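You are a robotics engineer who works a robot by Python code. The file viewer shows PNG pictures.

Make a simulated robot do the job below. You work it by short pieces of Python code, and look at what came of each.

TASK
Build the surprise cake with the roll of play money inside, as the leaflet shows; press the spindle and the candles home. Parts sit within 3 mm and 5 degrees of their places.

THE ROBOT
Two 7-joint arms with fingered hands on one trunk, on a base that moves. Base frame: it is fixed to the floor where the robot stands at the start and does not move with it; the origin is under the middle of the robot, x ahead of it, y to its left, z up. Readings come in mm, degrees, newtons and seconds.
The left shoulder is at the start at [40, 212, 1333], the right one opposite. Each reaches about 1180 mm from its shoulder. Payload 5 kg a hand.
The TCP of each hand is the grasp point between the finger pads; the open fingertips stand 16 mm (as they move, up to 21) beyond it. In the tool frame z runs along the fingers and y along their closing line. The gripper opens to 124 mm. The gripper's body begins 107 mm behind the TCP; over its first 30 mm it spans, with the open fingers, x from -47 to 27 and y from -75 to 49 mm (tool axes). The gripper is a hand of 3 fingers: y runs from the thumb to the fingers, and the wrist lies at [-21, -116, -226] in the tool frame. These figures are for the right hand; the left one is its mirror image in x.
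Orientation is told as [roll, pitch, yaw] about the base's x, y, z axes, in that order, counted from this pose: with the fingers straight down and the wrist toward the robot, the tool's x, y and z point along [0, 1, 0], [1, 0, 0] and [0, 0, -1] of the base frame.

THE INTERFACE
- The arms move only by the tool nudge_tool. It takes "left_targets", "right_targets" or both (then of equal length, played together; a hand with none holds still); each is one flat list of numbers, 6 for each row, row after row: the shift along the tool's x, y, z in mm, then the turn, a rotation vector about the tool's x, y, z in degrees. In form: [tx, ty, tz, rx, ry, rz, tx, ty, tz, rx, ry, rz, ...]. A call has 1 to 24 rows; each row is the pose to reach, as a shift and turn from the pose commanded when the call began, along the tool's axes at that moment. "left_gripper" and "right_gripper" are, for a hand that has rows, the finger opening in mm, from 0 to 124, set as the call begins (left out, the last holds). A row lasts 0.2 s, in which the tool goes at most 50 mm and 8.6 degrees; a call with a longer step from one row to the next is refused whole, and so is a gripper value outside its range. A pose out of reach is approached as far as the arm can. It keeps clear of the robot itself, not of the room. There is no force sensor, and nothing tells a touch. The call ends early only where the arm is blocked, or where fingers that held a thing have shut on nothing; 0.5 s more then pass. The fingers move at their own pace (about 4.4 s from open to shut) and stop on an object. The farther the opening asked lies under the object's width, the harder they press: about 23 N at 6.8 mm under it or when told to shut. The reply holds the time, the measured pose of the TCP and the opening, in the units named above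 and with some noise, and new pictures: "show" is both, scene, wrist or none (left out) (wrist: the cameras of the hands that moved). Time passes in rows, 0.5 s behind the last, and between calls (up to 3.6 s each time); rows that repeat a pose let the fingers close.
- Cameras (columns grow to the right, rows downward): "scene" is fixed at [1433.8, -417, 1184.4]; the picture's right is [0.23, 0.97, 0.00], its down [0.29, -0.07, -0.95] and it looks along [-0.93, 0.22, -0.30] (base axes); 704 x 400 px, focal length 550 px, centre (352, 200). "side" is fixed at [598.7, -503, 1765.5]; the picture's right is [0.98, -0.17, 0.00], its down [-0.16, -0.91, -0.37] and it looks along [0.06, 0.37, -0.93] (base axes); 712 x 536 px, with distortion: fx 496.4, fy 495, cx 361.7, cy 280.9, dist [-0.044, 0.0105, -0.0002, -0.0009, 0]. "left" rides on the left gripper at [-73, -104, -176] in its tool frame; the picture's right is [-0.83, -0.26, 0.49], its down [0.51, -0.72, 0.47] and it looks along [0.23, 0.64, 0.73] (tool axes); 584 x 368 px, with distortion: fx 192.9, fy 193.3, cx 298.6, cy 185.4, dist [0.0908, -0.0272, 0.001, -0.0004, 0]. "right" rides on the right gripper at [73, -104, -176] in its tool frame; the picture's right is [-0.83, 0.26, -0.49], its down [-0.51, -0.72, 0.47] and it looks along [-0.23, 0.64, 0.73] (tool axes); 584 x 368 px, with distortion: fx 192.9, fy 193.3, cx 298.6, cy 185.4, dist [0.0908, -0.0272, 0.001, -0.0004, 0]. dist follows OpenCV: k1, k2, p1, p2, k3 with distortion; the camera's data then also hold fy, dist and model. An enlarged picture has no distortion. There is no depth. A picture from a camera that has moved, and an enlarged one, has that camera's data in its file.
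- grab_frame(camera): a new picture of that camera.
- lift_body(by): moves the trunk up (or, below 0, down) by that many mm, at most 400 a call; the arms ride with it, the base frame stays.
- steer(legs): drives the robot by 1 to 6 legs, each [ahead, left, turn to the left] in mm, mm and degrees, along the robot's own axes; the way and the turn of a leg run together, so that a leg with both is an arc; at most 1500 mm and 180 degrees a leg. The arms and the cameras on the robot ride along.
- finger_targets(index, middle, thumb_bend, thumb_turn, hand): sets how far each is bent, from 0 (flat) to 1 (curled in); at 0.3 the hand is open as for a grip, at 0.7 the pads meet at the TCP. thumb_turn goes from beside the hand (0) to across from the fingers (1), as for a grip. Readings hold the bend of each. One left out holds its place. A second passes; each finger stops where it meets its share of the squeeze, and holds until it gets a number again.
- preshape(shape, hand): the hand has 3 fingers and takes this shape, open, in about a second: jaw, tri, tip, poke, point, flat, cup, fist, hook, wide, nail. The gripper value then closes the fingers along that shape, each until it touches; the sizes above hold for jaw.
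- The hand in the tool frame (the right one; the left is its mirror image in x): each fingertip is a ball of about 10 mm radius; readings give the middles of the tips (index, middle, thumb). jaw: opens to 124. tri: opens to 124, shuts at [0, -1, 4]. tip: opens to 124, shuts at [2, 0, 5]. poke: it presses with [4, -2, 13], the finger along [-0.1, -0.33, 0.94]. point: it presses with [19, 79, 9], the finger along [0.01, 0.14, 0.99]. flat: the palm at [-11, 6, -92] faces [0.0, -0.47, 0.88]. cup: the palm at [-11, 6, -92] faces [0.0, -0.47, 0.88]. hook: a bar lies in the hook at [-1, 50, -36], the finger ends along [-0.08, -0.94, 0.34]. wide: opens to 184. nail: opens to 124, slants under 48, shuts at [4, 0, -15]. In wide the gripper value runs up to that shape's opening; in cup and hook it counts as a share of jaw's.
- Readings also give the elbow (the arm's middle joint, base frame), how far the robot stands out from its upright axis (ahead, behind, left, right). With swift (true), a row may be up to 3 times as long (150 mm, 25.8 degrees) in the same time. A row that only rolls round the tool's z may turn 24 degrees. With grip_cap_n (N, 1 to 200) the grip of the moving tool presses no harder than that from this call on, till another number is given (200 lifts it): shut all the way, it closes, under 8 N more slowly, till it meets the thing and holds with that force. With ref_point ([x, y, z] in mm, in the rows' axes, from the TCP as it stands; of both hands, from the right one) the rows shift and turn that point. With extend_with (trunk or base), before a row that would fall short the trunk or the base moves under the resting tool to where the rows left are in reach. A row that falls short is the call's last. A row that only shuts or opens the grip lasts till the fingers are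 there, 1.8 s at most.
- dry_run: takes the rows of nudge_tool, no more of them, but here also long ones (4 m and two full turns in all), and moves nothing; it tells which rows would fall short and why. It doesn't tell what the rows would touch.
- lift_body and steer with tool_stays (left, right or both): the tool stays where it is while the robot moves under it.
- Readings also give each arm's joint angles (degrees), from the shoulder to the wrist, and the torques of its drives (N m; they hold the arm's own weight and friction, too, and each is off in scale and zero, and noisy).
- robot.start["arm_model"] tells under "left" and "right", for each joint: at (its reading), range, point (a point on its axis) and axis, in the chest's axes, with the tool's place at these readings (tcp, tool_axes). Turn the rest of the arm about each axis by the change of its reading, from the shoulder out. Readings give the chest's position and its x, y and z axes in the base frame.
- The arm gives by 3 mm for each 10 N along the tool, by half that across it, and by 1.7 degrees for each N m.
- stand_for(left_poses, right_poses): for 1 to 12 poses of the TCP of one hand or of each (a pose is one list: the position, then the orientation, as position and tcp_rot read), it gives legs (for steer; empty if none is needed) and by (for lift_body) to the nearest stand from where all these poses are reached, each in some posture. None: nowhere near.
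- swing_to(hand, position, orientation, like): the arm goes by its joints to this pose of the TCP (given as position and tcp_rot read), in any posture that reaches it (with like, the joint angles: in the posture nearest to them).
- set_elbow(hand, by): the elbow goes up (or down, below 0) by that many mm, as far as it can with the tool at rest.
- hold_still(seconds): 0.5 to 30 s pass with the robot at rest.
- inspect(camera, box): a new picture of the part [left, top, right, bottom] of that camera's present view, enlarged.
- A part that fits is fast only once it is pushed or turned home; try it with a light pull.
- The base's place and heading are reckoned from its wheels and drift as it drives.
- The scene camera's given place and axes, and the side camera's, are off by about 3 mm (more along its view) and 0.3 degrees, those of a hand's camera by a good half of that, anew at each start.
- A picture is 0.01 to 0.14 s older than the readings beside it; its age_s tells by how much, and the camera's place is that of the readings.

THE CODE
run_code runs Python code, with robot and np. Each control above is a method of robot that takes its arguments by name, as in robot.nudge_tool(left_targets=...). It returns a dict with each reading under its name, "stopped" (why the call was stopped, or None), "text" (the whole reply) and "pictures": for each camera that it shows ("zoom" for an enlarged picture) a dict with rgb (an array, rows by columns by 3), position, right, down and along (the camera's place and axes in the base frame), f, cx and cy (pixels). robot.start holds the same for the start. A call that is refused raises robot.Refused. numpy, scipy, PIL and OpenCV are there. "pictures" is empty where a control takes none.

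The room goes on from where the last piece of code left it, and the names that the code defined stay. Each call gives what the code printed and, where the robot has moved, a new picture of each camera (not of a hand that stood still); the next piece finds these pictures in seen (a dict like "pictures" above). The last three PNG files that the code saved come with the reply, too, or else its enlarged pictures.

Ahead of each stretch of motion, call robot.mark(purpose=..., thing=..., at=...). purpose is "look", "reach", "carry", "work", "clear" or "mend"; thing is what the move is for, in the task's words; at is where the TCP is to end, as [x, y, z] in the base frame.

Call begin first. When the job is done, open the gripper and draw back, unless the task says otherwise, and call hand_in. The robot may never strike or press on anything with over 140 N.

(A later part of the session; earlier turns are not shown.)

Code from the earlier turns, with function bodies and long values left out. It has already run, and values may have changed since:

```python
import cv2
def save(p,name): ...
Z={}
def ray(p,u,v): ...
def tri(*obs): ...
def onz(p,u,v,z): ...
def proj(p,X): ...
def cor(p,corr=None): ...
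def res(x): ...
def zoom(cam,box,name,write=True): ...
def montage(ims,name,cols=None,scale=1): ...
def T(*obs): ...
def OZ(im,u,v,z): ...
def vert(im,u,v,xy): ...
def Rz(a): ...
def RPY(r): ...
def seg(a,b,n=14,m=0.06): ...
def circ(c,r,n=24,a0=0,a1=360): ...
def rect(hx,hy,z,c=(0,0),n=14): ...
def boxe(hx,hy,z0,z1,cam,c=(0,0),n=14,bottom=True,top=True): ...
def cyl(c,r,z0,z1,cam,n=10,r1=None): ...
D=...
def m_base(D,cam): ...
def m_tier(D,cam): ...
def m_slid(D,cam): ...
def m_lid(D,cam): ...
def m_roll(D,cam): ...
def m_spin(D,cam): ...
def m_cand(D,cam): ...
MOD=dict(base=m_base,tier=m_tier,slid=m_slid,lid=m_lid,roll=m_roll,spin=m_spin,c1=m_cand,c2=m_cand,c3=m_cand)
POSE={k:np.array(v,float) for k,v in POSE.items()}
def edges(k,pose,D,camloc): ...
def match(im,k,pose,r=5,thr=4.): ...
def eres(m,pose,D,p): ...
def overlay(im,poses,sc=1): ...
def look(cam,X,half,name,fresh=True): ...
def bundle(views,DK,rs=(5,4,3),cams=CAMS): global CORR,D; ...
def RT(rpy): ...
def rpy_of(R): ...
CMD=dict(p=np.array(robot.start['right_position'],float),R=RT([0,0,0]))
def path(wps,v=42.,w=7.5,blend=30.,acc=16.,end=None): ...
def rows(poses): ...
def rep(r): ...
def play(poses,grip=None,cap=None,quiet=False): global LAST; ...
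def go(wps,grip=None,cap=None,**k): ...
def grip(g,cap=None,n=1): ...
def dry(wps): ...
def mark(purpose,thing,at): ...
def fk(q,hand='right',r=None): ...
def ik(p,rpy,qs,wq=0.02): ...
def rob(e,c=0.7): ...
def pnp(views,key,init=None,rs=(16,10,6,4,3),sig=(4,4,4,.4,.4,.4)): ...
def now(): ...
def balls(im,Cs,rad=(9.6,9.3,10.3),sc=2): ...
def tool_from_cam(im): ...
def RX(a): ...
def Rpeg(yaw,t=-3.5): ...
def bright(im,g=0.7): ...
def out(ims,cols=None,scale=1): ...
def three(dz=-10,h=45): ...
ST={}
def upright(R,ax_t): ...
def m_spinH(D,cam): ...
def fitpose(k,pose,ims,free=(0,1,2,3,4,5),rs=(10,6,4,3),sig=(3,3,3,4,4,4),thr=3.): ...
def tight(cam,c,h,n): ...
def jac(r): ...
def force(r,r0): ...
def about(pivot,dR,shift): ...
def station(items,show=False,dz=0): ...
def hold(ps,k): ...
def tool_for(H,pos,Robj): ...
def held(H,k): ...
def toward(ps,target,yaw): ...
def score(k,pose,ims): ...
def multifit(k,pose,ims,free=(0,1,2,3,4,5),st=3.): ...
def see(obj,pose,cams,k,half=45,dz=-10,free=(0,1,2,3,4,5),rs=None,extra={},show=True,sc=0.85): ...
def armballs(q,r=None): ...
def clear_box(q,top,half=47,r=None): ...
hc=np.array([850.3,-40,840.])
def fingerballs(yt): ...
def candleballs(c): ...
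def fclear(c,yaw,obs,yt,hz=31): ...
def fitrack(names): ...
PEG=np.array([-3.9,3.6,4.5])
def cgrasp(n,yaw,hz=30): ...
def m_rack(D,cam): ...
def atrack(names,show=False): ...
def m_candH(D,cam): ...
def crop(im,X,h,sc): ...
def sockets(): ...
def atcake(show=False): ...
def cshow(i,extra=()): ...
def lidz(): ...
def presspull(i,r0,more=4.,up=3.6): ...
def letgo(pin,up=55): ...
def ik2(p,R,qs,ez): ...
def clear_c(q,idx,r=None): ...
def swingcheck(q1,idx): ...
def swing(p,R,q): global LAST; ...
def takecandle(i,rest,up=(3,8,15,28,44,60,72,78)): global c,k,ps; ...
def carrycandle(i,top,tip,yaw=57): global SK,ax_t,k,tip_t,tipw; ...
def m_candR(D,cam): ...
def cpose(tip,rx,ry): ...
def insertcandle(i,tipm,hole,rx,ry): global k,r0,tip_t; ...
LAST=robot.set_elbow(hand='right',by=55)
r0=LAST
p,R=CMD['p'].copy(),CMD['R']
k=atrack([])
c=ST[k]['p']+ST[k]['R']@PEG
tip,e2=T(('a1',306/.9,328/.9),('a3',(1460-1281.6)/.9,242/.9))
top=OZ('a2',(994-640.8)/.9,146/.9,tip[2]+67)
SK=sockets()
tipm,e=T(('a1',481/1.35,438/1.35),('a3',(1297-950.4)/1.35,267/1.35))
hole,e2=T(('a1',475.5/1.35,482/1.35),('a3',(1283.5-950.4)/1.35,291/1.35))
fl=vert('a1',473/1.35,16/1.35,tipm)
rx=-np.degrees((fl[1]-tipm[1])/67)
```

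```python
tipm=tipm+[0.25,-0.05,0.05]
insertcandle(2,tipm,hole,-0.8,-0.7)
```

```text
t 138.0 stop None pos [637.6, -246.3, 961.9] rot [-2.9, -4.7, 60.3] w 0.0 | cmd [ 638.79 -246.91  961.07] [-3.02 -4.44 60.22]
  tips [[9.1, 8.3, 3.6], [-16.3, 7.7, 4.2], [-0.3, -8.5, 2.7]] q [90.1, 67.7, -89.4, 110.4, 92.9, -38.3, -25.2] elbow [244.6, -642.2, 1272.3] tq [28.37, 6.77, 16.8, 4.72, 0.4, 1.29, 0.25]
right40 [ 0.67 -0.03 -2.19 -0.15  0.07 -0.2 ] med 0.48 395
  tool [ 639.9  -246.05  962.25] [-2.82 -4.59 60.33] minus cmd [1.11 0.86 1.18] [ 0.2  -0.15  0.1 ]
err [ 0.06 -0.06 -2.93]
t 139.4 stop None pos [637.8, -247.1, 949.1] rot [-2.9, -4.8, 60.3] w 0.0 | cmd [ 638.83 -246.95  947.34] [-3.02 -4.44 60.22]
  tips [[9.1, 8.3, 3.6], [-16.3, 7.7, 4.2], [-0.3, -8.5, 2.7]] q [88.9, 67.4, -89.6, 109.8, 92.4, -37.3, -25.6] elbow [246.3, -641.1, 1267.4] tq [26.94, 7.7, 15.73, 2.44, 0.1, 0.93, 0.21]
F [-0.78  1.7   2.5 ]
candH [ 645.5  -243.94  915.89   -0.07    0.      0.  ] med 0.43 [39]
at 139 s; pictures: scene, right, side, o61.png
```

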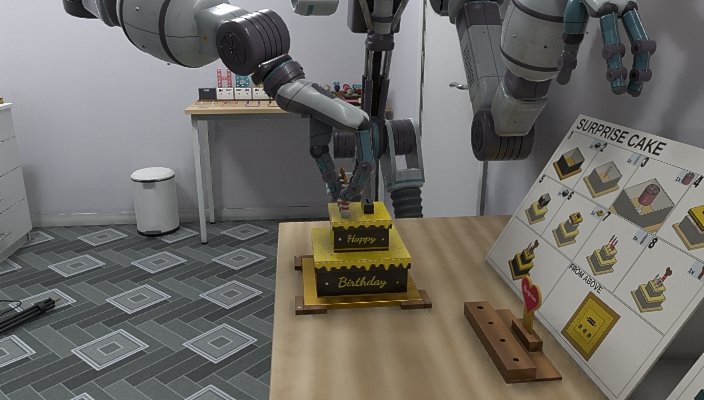

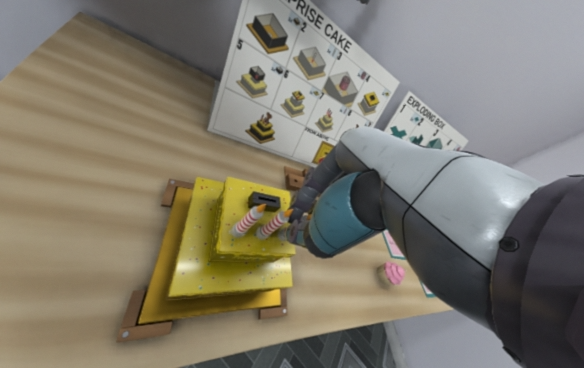

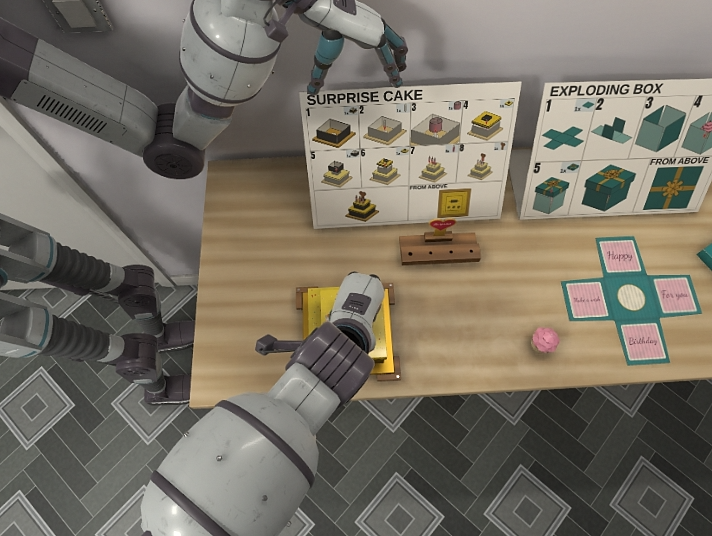

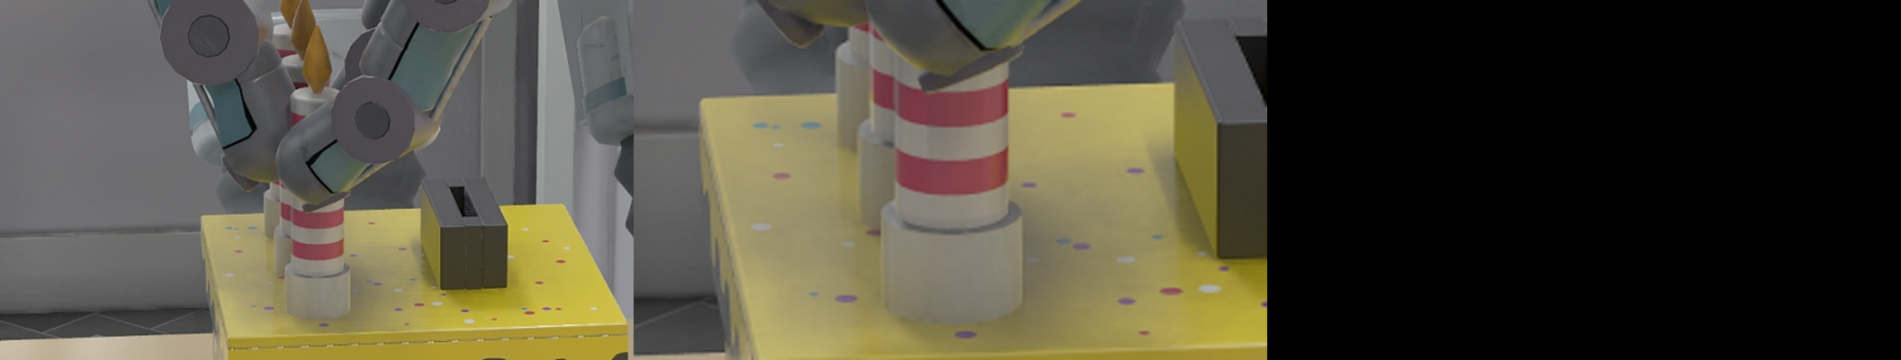

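```python
pin=presspull(2,r0,4.,3.2)
```

```text
t 140.0 stop None pos [637.6, -246.5, 947.5] rot [-3.0, -5.0, 60.3] w 0.0 | cmd [ 638.83 -246.95  943.34] [-3.02 -4.44 60.22]
  tips [[9.1, 8.3, 3.6], [-16.3, 7.7, 4.2], [-0.3, -8.5, 2.7]] q [88.7, 67.3, -89.5, 109.8, 92.3, -37.0, -25.7] elbow [244.4, -638.9, 1268.0] tq [21.56, 5.61, 12.18, 1.6, -0.13, 0.26, 0.05]
F press [-1.91 -0.24 11.38]
t 140.6 stop None pos [637.9, -246.3, 949.7] rot [-2.9, -4.8, 60.3] w 0.0 | cmd [ 638.83 -246.95  950.54] [-3.02 -4.44 60.22]
  tips [[9.1, 8.3, 3.6], [-16.3, 7.7, 4.2], [-0.3, -8.5, 2.7]] q [88.9, 67.4, -89.3, 110.0, 92.3, -37.5, -25.5] elbow [245.6, -639.2, 1268.6] tq [28.29, 8.3, 17.03, 3.5, 0.48, 1.31, 0.17]
F pull [ 0.01  1.17 -0.86]
slid [ 619.47 -216.66  905.69    0.01    0.36   -6.81] med 0.47 [154, 74]
at 141 s; pictures: scene, side, o62.png
```

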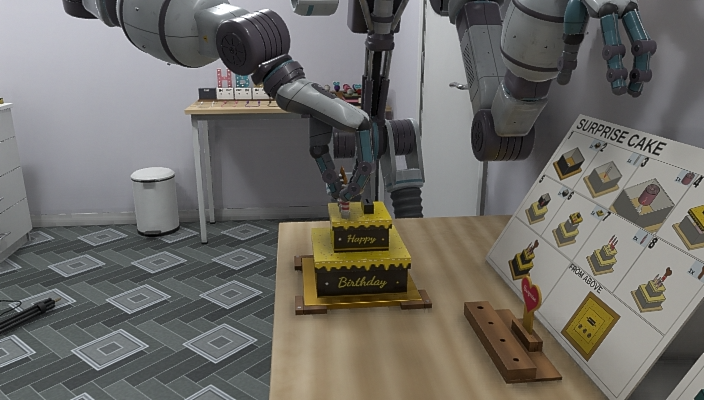

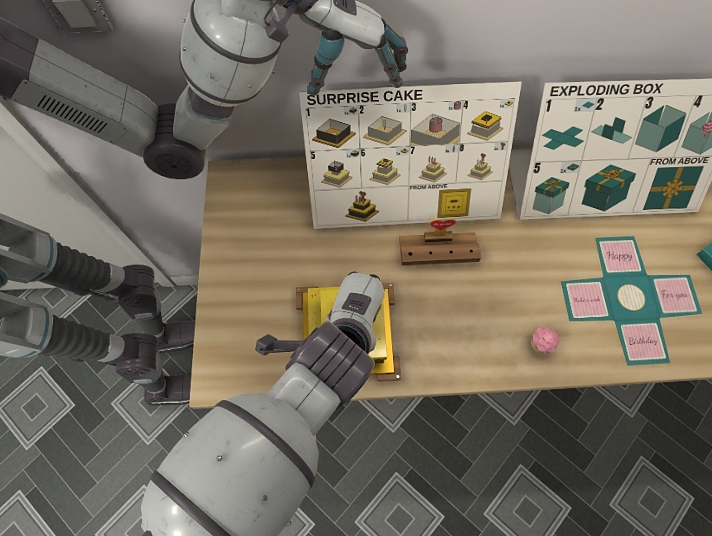

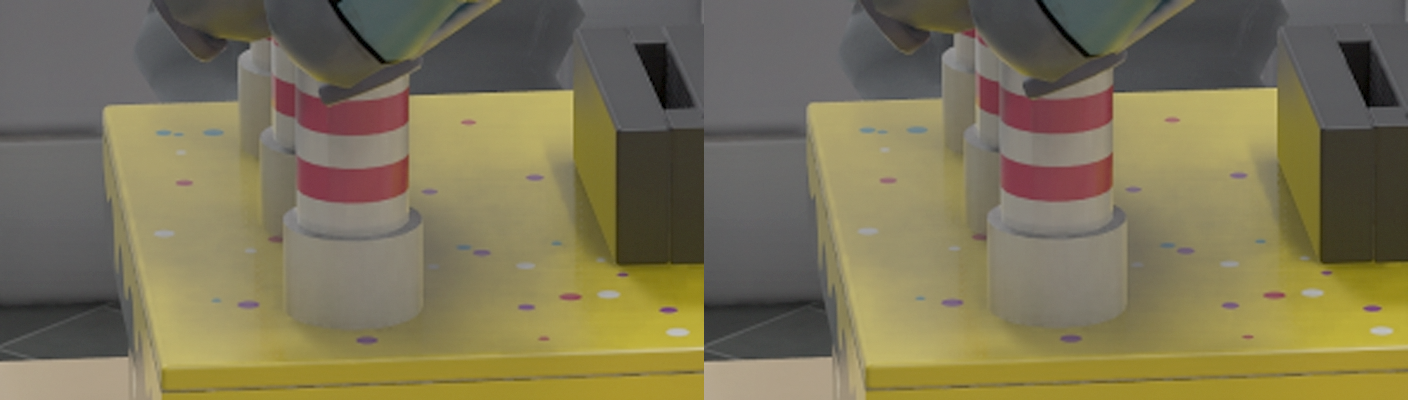

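```python
R=CMD['R'];p=CMD['p'].copy()
play([(p+[-0.9,-0.8,1.2],R),(p+[-1.9,-1.7,2.2],R)]);print('F',force(LAST,r0))
tight('scene',SK[2]+[0,0,2],14,'a6');lidz()
look('scene',[618,-218,870],70,'a7')
out([bright('a6'),bright('a7')])
```

```text
t 141.4 stop None pos [636.5, -248.6, 952.5] rot [-2.9, -4.8, 60.3] w 0.0 | cmd [ 636.93 -248.65  952.74] [-3.02 -4.44 60.22]
  tips [[9.1, 8.3, 3.6], [-16.3, 7.7, 4.2], [-0.3, -8.5, 2.7]] q [88.9, 67.8, -89.1, 110.2, 92.6, -37.7, -25.7] elbow [243.3, -639.7, 1268.3] tq [28.85, 7.84, 16.7, 3.14, 0.33, 1.2, 0.17]
F [-0.24  1.58 -0.38]
slid [ 618.29 -217.38  906.19    1.69    0.46   -7.16] med 0.74 [125, 74]
at 141 s; pictures: scene, right, side, o63.png
```

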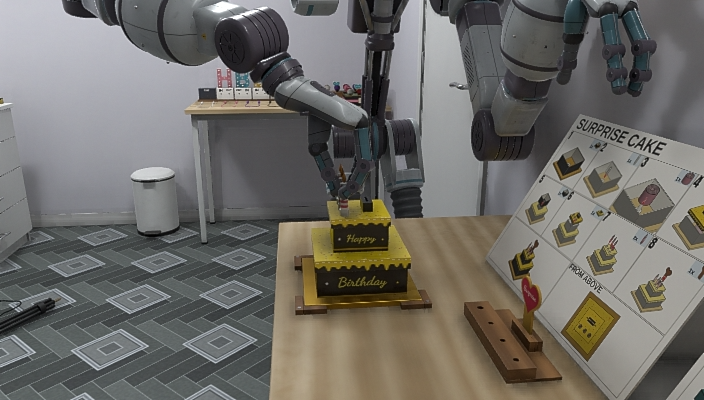

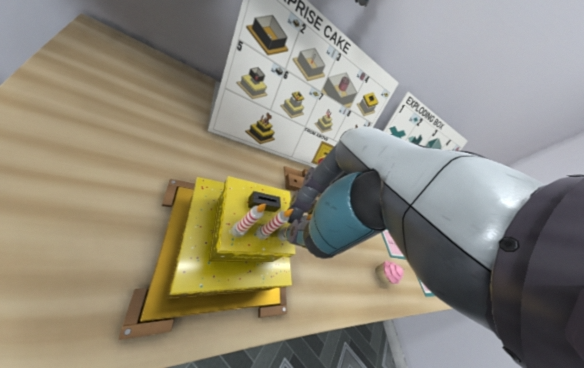

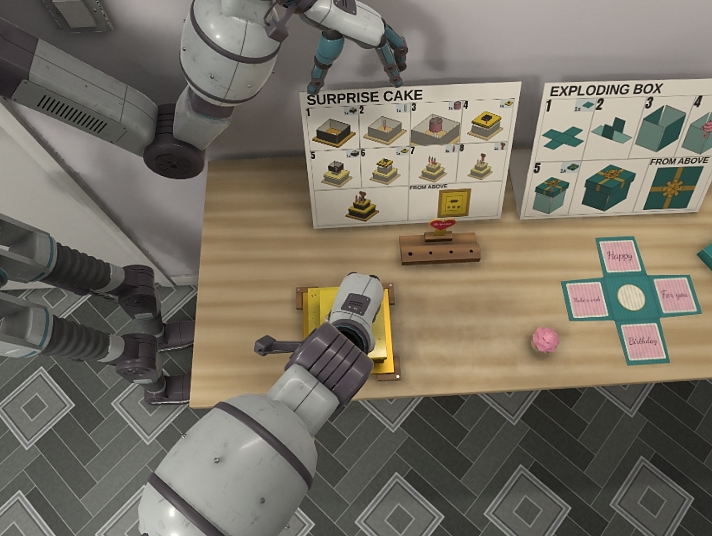

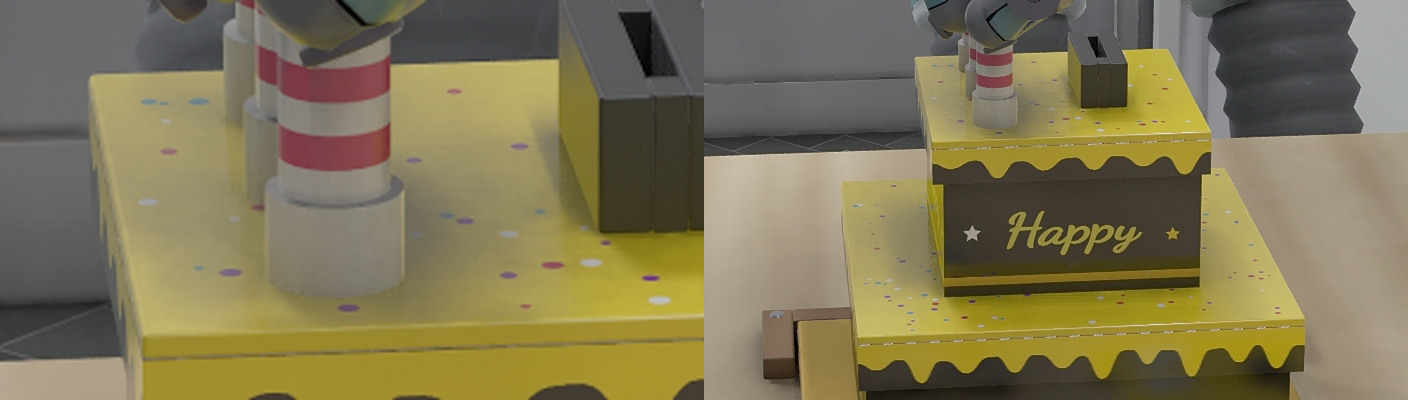

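```python
p=np.array([CMD['p'][0]-0.2,CMD['p'][1]-0.3,pin[2]])
play([(p+[0,0,2],R),(p,R)],cap=3)
see('slid',[617.6,-218.3,905.6,0,0,-7],['scene','side'],k,half=70,dz=-3,show=False)
mark('clear','candle',p+[0,0,60])
grip(22)
POSE['slid']=see('slid',[617.6,-218.3,905.6,0,0,-7],['scene','side'],k,half=70,dz=-3)
look('scene',hc,42,'h1');look('side',hc,45,'h2');look('left',hc,45,'h3');look('scene',hc-[0,0,35],30,'h4')
out([bright(i) for i in('h1','h2','h3','h4')],2,1.2)
```

```text
t 142.3 stop None pos [638.5, -247.5, 950.1] rot [-3.2, -4.4, 60.3] w 0.0 | cmd [ 636.73 -248.95  947.34] [-3.02 -4.44 60.22]
  tips [[9.1, 8.8, 3.4], [-16.3, 7.7, 4.2], [0.3, -10.6, 2.7]] q [90.4, 67.6, -91.1, 110.1, 92.2, -37.0, -25.3] elbow [245.7, -639.2, 1272.8] tq [26.19, 6.39, 13.85, 2.86, 0.32, 0.65, 0.19]
slid best [ 620.7  -218.99  906.06    0.02    0.15   -7.51] [128, 126, 118, 84, 81, 80, 78, 74, 69]
t 143.3 stop None pos [636.4, -248.0, 948.2] rot [-3.0, -4.3, 60.3] w 21.2 | cmd [ 636.73 -248.95  947.34] [-3.02 -4.44 60.22]
  tips [[8.9, 21.3, 5.3], [-15.7, 20.3, 5.3], [-0.4, -21.9, 4.1]] q [90.3, 67.5, -91.2, 110.1, 92.2, -37.0, -25.3] elbow [246.3, -640.6, 1269.0] tq [28.37, 6.8, 17.41, 3.35, 0.35, 1.31, 0.14]
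slid best [ 619.16 -217.69  905.58   -0.02    0.16   -6.82] [140, 128, 89, 87, 86, 85, 83, 78, 71]
at 143 s; pictures: scene, right, side, o64.png, o65.png
```

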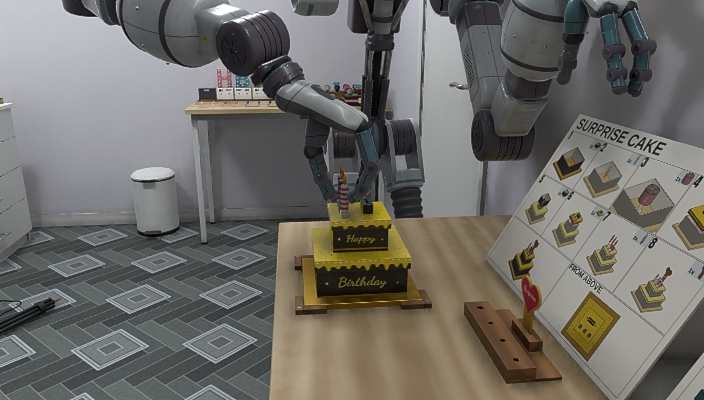

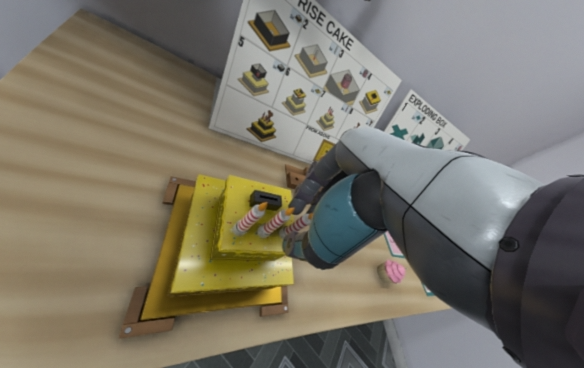

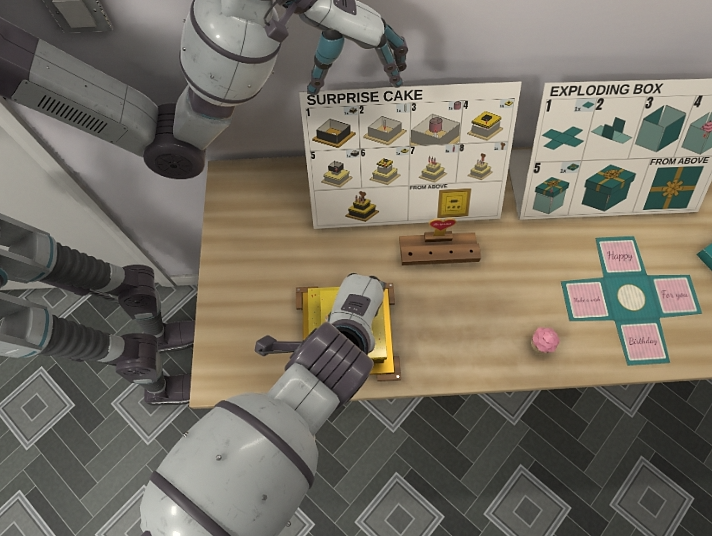

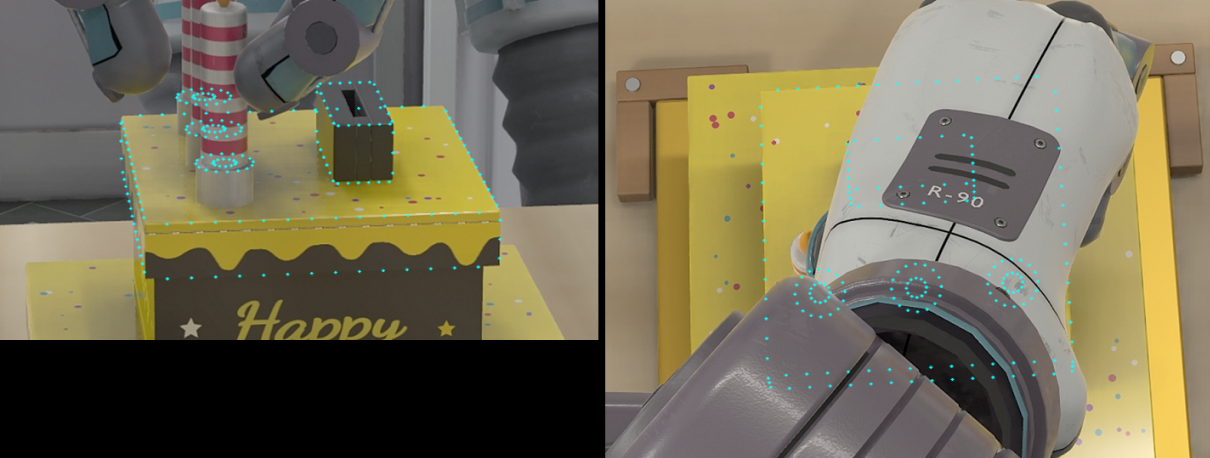

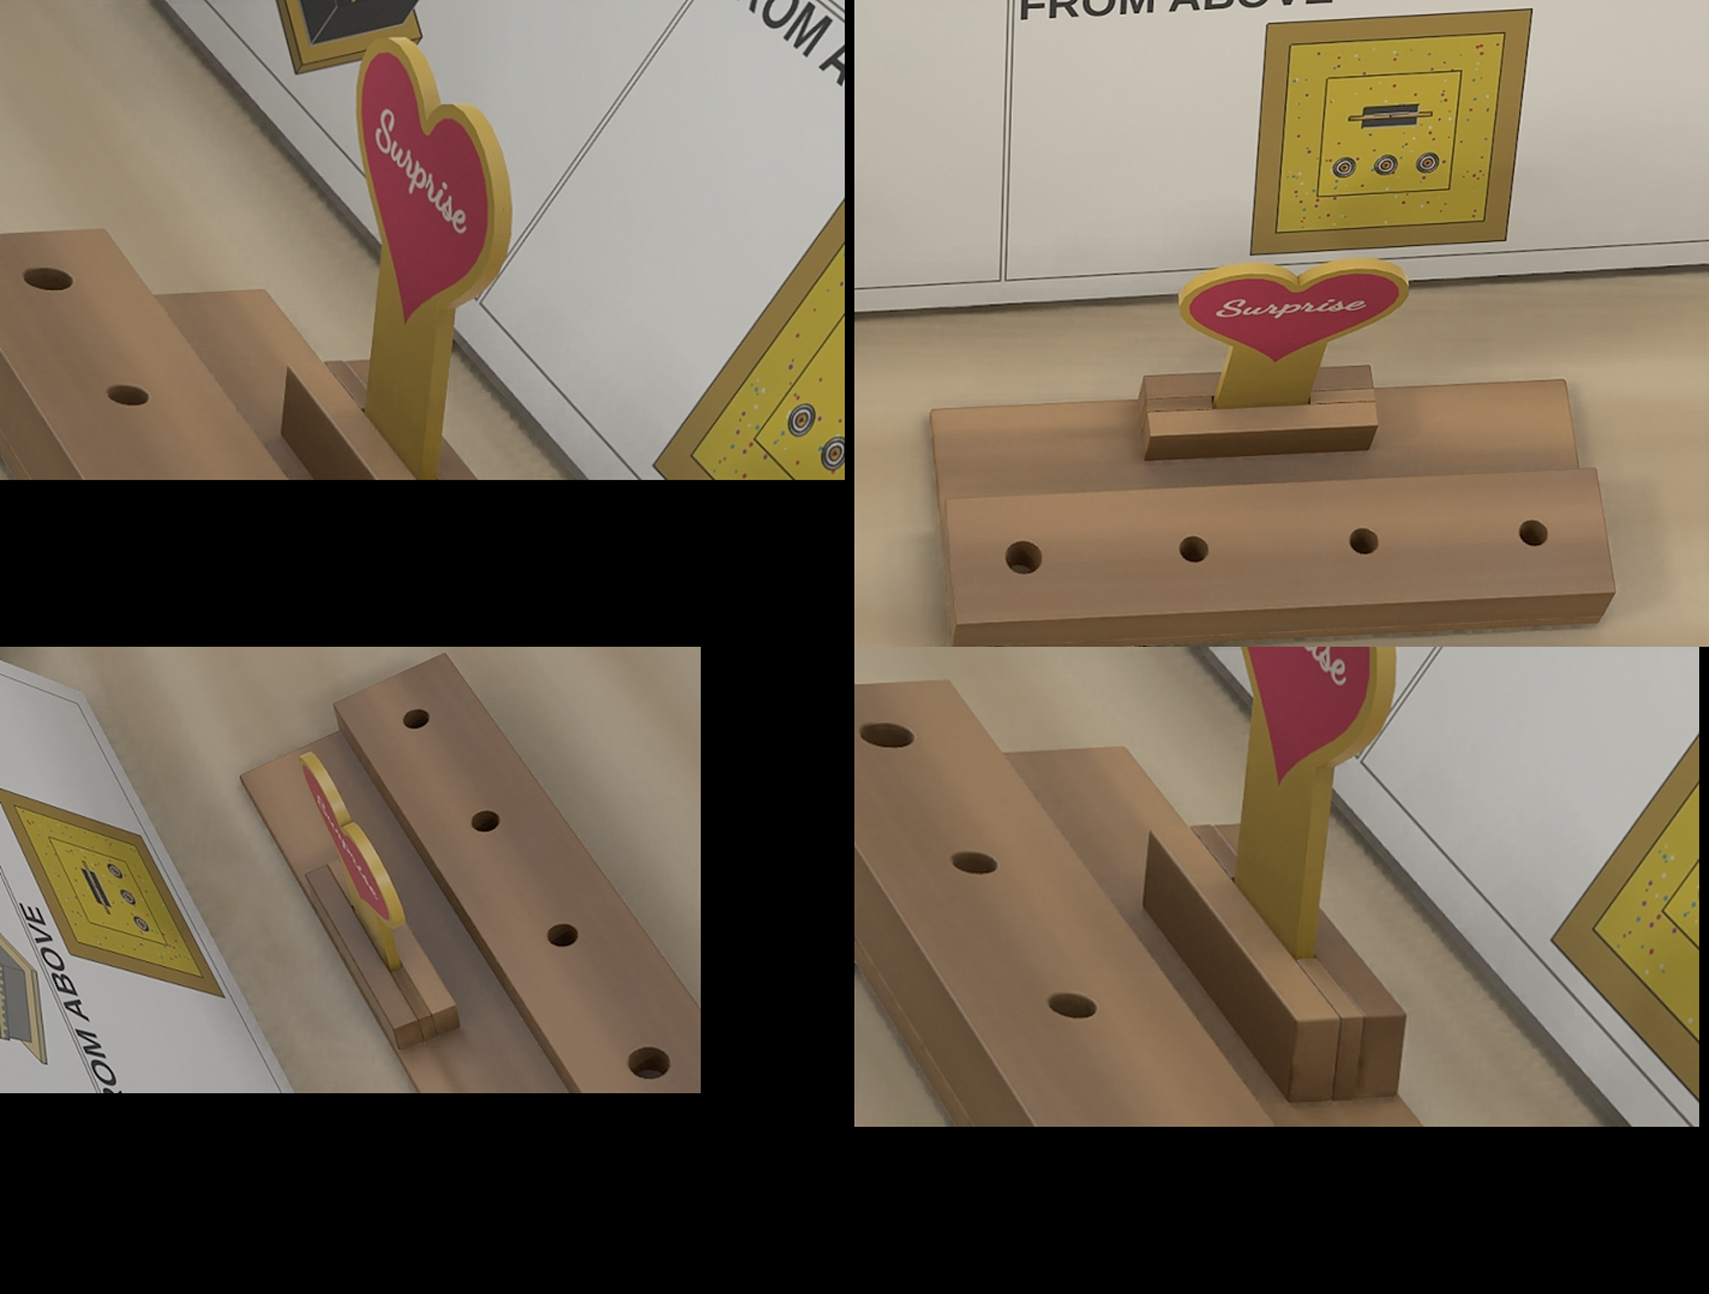

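```python
RK=POSE['rack'];Rk=Rz(RK[5])
def onplane(im,u,v,ylocal):
    c,d=ray(cor(im),u,v);c=Rk.T@(c-RK[:3]);d=Rk.T@d;return c+d*(ylocal-c[1])/d[1]
loc=lambda X:Rk.T@(X-RK[:3])
print('red tip',loc(T(('h1',406/1.2,326/1.2),('h2',(1275.5-854.4)/1.2,361.5/1.2))[0]),'red cleft',loc(T(('h1',425/1.2,135/1.2),('h2',(1297-854.4)/1.2,287/1.2))[0]))
print('stem front +x foot',loc(T(('h4',(1296-854.4)/1.2,(958-646.8)/1.2),('h2',(1308-854.4)/1.2,404.5/1.2))[0]),'neck',loc(T(('h4',(1316-854.4)/1.2,(767-646.8)/1.2),('h2',(1327-854.4)/1.2,344/1.2))[0]))
for uv in[(1217,408),(1308,404.5),(1233,349),(1327,344),(1179,305),(1409,290),(1250,268),(1350,264)]: print(uv,onplane('h2',(uv[0]-854.4)/1.2,uv[1]/1.2,40.))
print('thick',loc(OZ('h4',(1296-854.4)/1.2,(958-646.8)/1.2,799.5)),loc(OZ('h4',(1316-854.4)/1.2,(957-646.8)/1.2,799.5)),'block foot',loc(vert('h4',(1290-854.4)/1.2,(1102-646.8)/1.2,RK[:3]+Rk@[30,33.1,0])))
S0=np.array([798.41,-167.19,794.38]);
zz=Z['side0_slid'];u,v=proj(cor(zz),S0+Rz(-14.25)@[0,14,16.1])[0];print(u,v)
def m_slot(D,cam): return rect(D['slx'],D['sly'],D['kz'],(0,D['kc']),8)
MOD['slot']=m_slot;D.update(slx=11.8,sly=2.7);POSE['slot']=np.array([*S0,0,0,-14.25])
bundle([(i,'slot') for i in('side0_slid','scene0_slid','left0_slid','right0_slid','right1_slid','right2_slid')],['slx','sly'],rs=(4,3),cams=[])
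print(POSE['slot'],D['slx'],D['sly'])
out([bright(overlay(i,{'slot':POSE['slot']}),0.6) for i in('left0_slid','right2_slid')],2,1.3)
```

```text
red tip [ 0.27 40.71 23.9 ] red cleft [ 0.12 41.12 61.13]
stem front +x foot [12.35 40.4  -0.12] neck [12.   40.34 33.65]
(1217, 408) [-11.75  40.     0.43]
(1308, 404.5) [12.25 40.   -0.04]
(1233, 349) [-12.03  40.    33.08]
(1327, 344) [11.95 40.   33.39]
(1179, 305) [-28.93  40.    57.88]
(1409, 290) [28.19 40.   60.07]
(1250, 268) [-13.63  40.    75.16]
(1350, 264) [11.04 40.   74.82]
thick [12.37 40.7   0.01] [12.42 44.    0.01] block foot [ 30.19  33.48 -14.42]
371.28582616657604 188.1738313028893
4 0.2159780384439106 194
3 0.21310119411576522 198
[ 798.39 -167.25  794.46    0.      0.    -14.28] 12.45774568936322 2.109071210130598
at 143 s; pictures: o66.png
```

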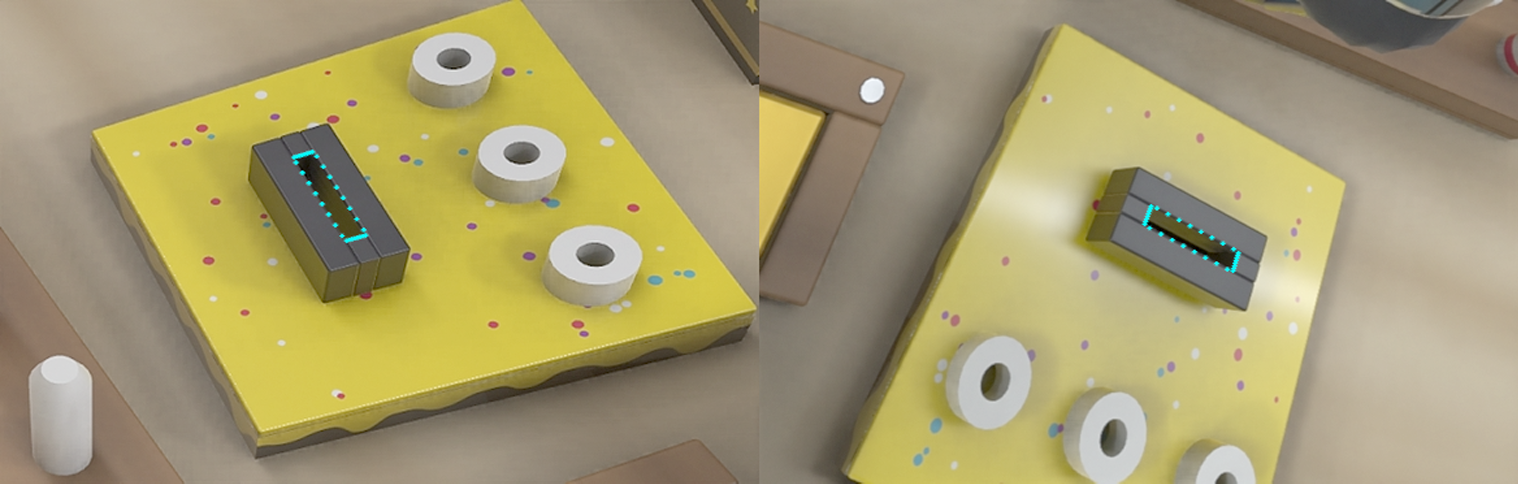

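```python
I=np.asarray(Z['h2']['rgb']).astype(float);m=((I[...,0]>2.2*I[...,1])&(I[...,2]>I[...,1]*0.9)&(I[...,0]>50)).astype(np.uint8)
ct=max(cv2.findContours(m,cv2.RETR_EXTERNAL,cv2.CHAIN_APPROX_NONE)[0],key=len)[:,0].astype(float)
HP=np.array([*(RK[:3]+Rk@[0.2,42.2,-15.]),-0.45,0,RK[5]])   # origin: middle of the stem's foot
def toheart(im,uv,pose,y):
    c,d=ray(cor(im),*uv);Rh=RPY(pose[3:]);c=Rh.T@(c-pose[:3]);d=Rh.T@d;return c+d*(y-c[1])/d[1]
from scipy.ndimage import gaussian_filter1d
red=np.array([toheart('h2',uv,HP,-1.6) for uv in gaussian_filter1d(ct,2,axis=0,mode='wrap')]);print(len(red),red.min(0),red.max(0))
tg=np.roll(red,-3,0)-np.roll(red,3,0);tg/=np.linalg.norm(tg,axis=1)[:,None];RED=(red[::8],tg[::8])
def m_heart(D,cam): return [RED]+boxe(12,1.6,18,47,cam,bottom=False,top=False)*2
MOD['heart']=m_heart
POSE['heart']=fitpose('heart',HP,['h1','h2','h4'],rs=(4,3))
OFF=np.array([2.2,1.5,-0.3])
Rh=Rpeg(RK[5]+90,-5.);g=HP[:3]+RPY(HP[3:])@[0,0,66]-Rh@np.array([-2.5,-0.3,3.8])-OFF;print(g)
p,R=CMD['p'].copy(),CMD['R']
mark('reach','heart topper',g)
P=path([(p+[0,0,78],R),(p+[60,50,70],Rz(6)@R),(g+[-2,-2,95],Rh),(g+[0,0,42],Rh)],blend=22,acc=10,end=8)
d=robot.dry_run(right_targets=rows(P))['text'];print(d[:30],len(P));assert d.startswith('every')
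play(P);SK=sockets();print(clear_c(LAST['right_joint angles'],[0,1,2]))
k=atrack([]);off=ST[k]['p']-CMD['p']
see('heart',POSE['heart'],['scene','right'],k,half=70,dz=55,free=(0,1,3,5));
```

```text
359 [-25.62  -1.6   40.3 ] [25.61 -1.6  81.97]
heart [851.9  -42.14 784.24  -1.7   -1.53  -7.44] med 0.46 [47, 59, 35]
[846.02 -41.25 854.59]
every row is in reach
right fi 15
t 146.7 stop None pos [846.0, -40.0, 895.3] rot [-0.2, -5.0, 83.0] w 20.7 | cmd [846.02 -41.25 896.59] [ 0.   -5.   82.97]
  tips [[8.7, 19.7, 5.4], [-15.7, 20.3, 5.3], [-0.4, -21.9, 4.1]] q [87.4, 24.9, -81.6, 57.6, 112.9, -57.3, -64.7] elbow [466.9, -381.8, 1190.2] tq [48.05, 2.36, 14.4, 3.93, 1.03, 0.51, 0.24]
(100, 142)
right41 [ 1.85  1.36 -2.1  -0.06  0.1  -0.03] med 0.18 116
  tool [847.53 -38.75 896.17] [ 0.04 -5.08 82.96] minus cmd [ 1.51  2.5  -0.43] [ 0.04 -0.08 -0.01]
heart best [851.92 -42.19 784.24  -1.72  -1.53  -7.38] [62, 62, 52, 41, 32, 30, 28, 26, 24]
at 147 s; pictures: scene, right, side, o67.png
```

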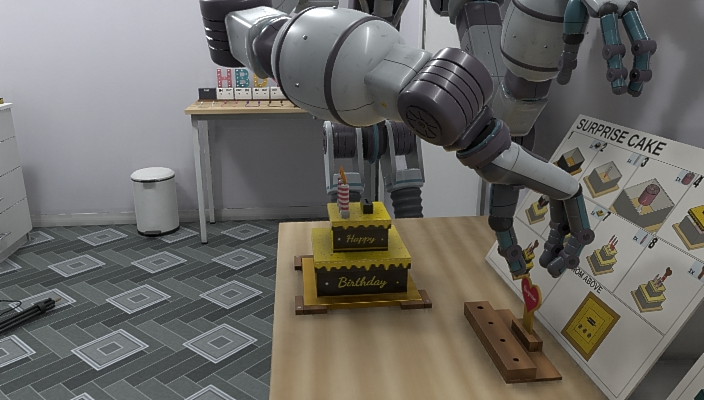

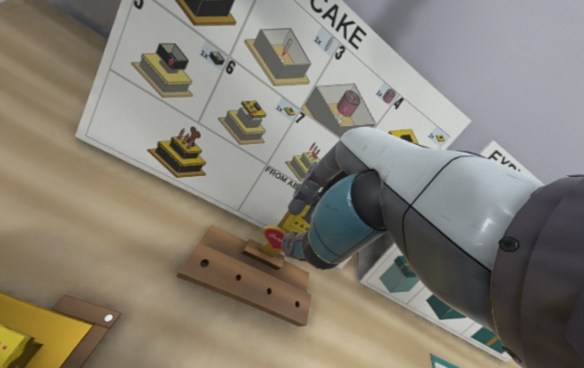

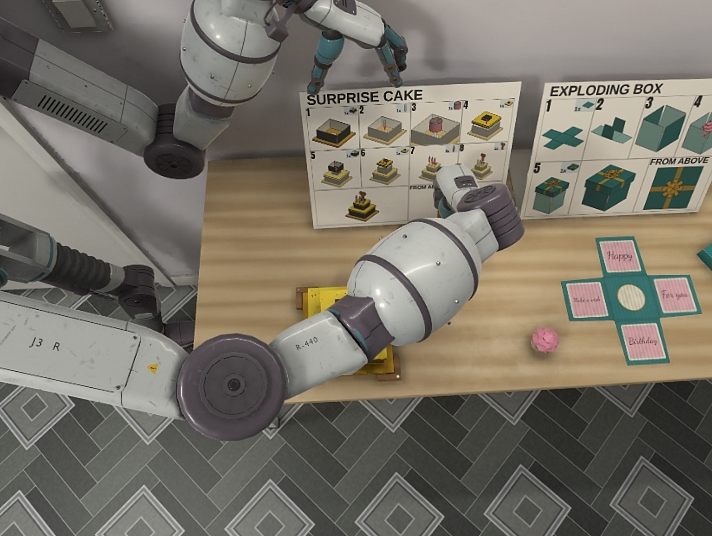

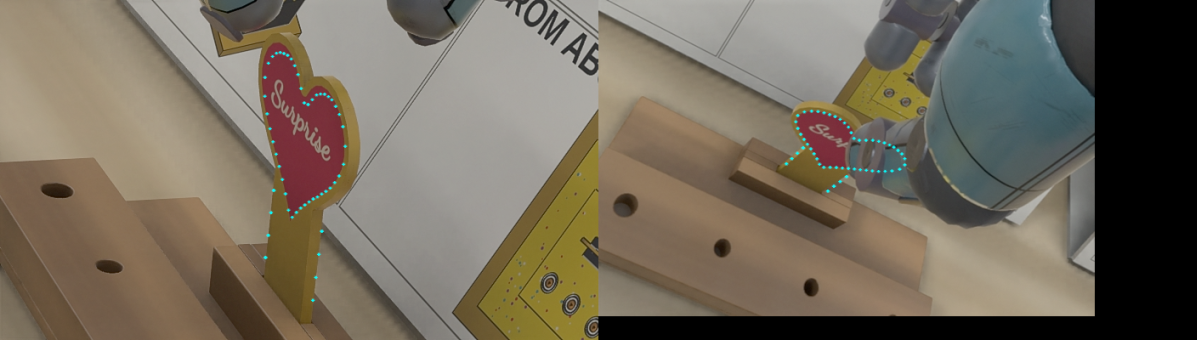

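```python
g2=g+0.5*(OFF-off)*[1,1,0];r0=LAST
go([(g2,Rh)],v=14,acc=7,end=5);print('F',force(LAST,r0),clear_c(LAST['right_joint angles'],[0,1,2]))
k=atrack([]);S=ST[k];h=S['R'].T@(HP[:3]+RPY(HP[3:])@[0,0,66]-S['p']);print('heart in tool',h);assert abs(h[1])<1.8
r0=LAST;grip(0,cap=14);print('F',force(LAST,r0))
look('scene',hc-[0,0,5],45,'a5');look('left',hc,45,'a6');out([bright('a5'),bright('a6')])
mark('carry','heart topper',[617,-205,976])
p,R=CMD['p'].copy(),CMD['R']
play([(p+[0,0,z],R) for z in(3,7,13,20,30,40,46)]);print('F',force(LAST,r0))
k=atrack([]);foot=HP[:3]+[0,0,45]
look('scene',foot+[0,0,30],36,'a1');look('left',foot+[0,0,25],24,'a2');look('right',foot+[0,0,35],22,'a3');Z['a3']['cam']=k
out([bright(i) for i in('a1','a2','a3')],2,1.3)
```

```text
t 148.2 stop None pos [846.3, -41.1, 853.7] rot [-0.3, -5.0, 83.0] w 20.7 | cmd [846.37 -41.75 854.59] [ 0.   -5.   82.97]
  tips [[8.7, 19.7, 5.4], [-15.7, 20.3, 5.3], [-0.4, -21.9, 4.1]] q [85.1, 23.3, -81.8, 53.8, 113.7, -56.1, -68.6] elbow [462.3, -364.4, 1168.4] tq [46.7, 2.02, 14.56, 4.69, 0.97, 0.47, 0.22]
F [ 0.18 -0.7   1.12] (70, 111)
right42 [ 1.94  1.03 -1.03 -0.06  0.15 -0.03] med 0.18 103
  tool [848.05 -40.17 854.73] [ 0.01 -5.04 82.98] minus cmd [1.68 1.59 0.14] [ 0.01 -0.04  0.  ]
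heart in tool [-2.62  0.09  4.27]
t 149.6 stop None pos [846.3, -42.0, 854.9] rot [-0.3, -5.0, 83.0] w 0.1 | cmd [846.37 -41.75 854.59] [ 0.   -5.   82.97]
  tips [[8.3, 6.4, 5.2], [-14.8, 9.4, 4.0], [0.4, -10.7, 3.2]] q [85.0, 23.3, -81.8, 53.8, 113.7, -56.1, -68.5] elbow [462.3, -364.4, 1168.4] tq [48.05, 3.19, 14.06, 5.26, 0.96, 0.56, 0.21]
F [-0.19  0.48 -0.91]
t 151.5 stop None pos [845.7, -43.3, 900.7] rot [-0.3, -5.0, 83.0] w 0.0 | cmd [846.37 -41.75 900.59] [ 0.   -5.   82.97]
  tips [[8.3, 6.4, 5.2], [-16.7, 8.8, 4.6], [-0.3, -9.6, 3.7]] q [88.1, 25.3, -82.4, 57.9, 113.6, -57.1, -64.6] elbow [465.2, -383.3, 1192.8] tq [47.92, 2.78, 14.39, 4.7, 1.07, 0.54, 0.34]
F [-0.02  0.39 -1.18]
right43 [ 1.94  1.03 -0.84 -0.11  0.16  0.09] med 0.18 119
  tool [848.41 -41.19 899.89] [-0.02 -4.97 82.95] minus cmd [ 2.04  0.56 -0.71] [-0.02  0.03 -0.02]
at 152 s; pictures: scene, right, side, o68.png, o69.png
```

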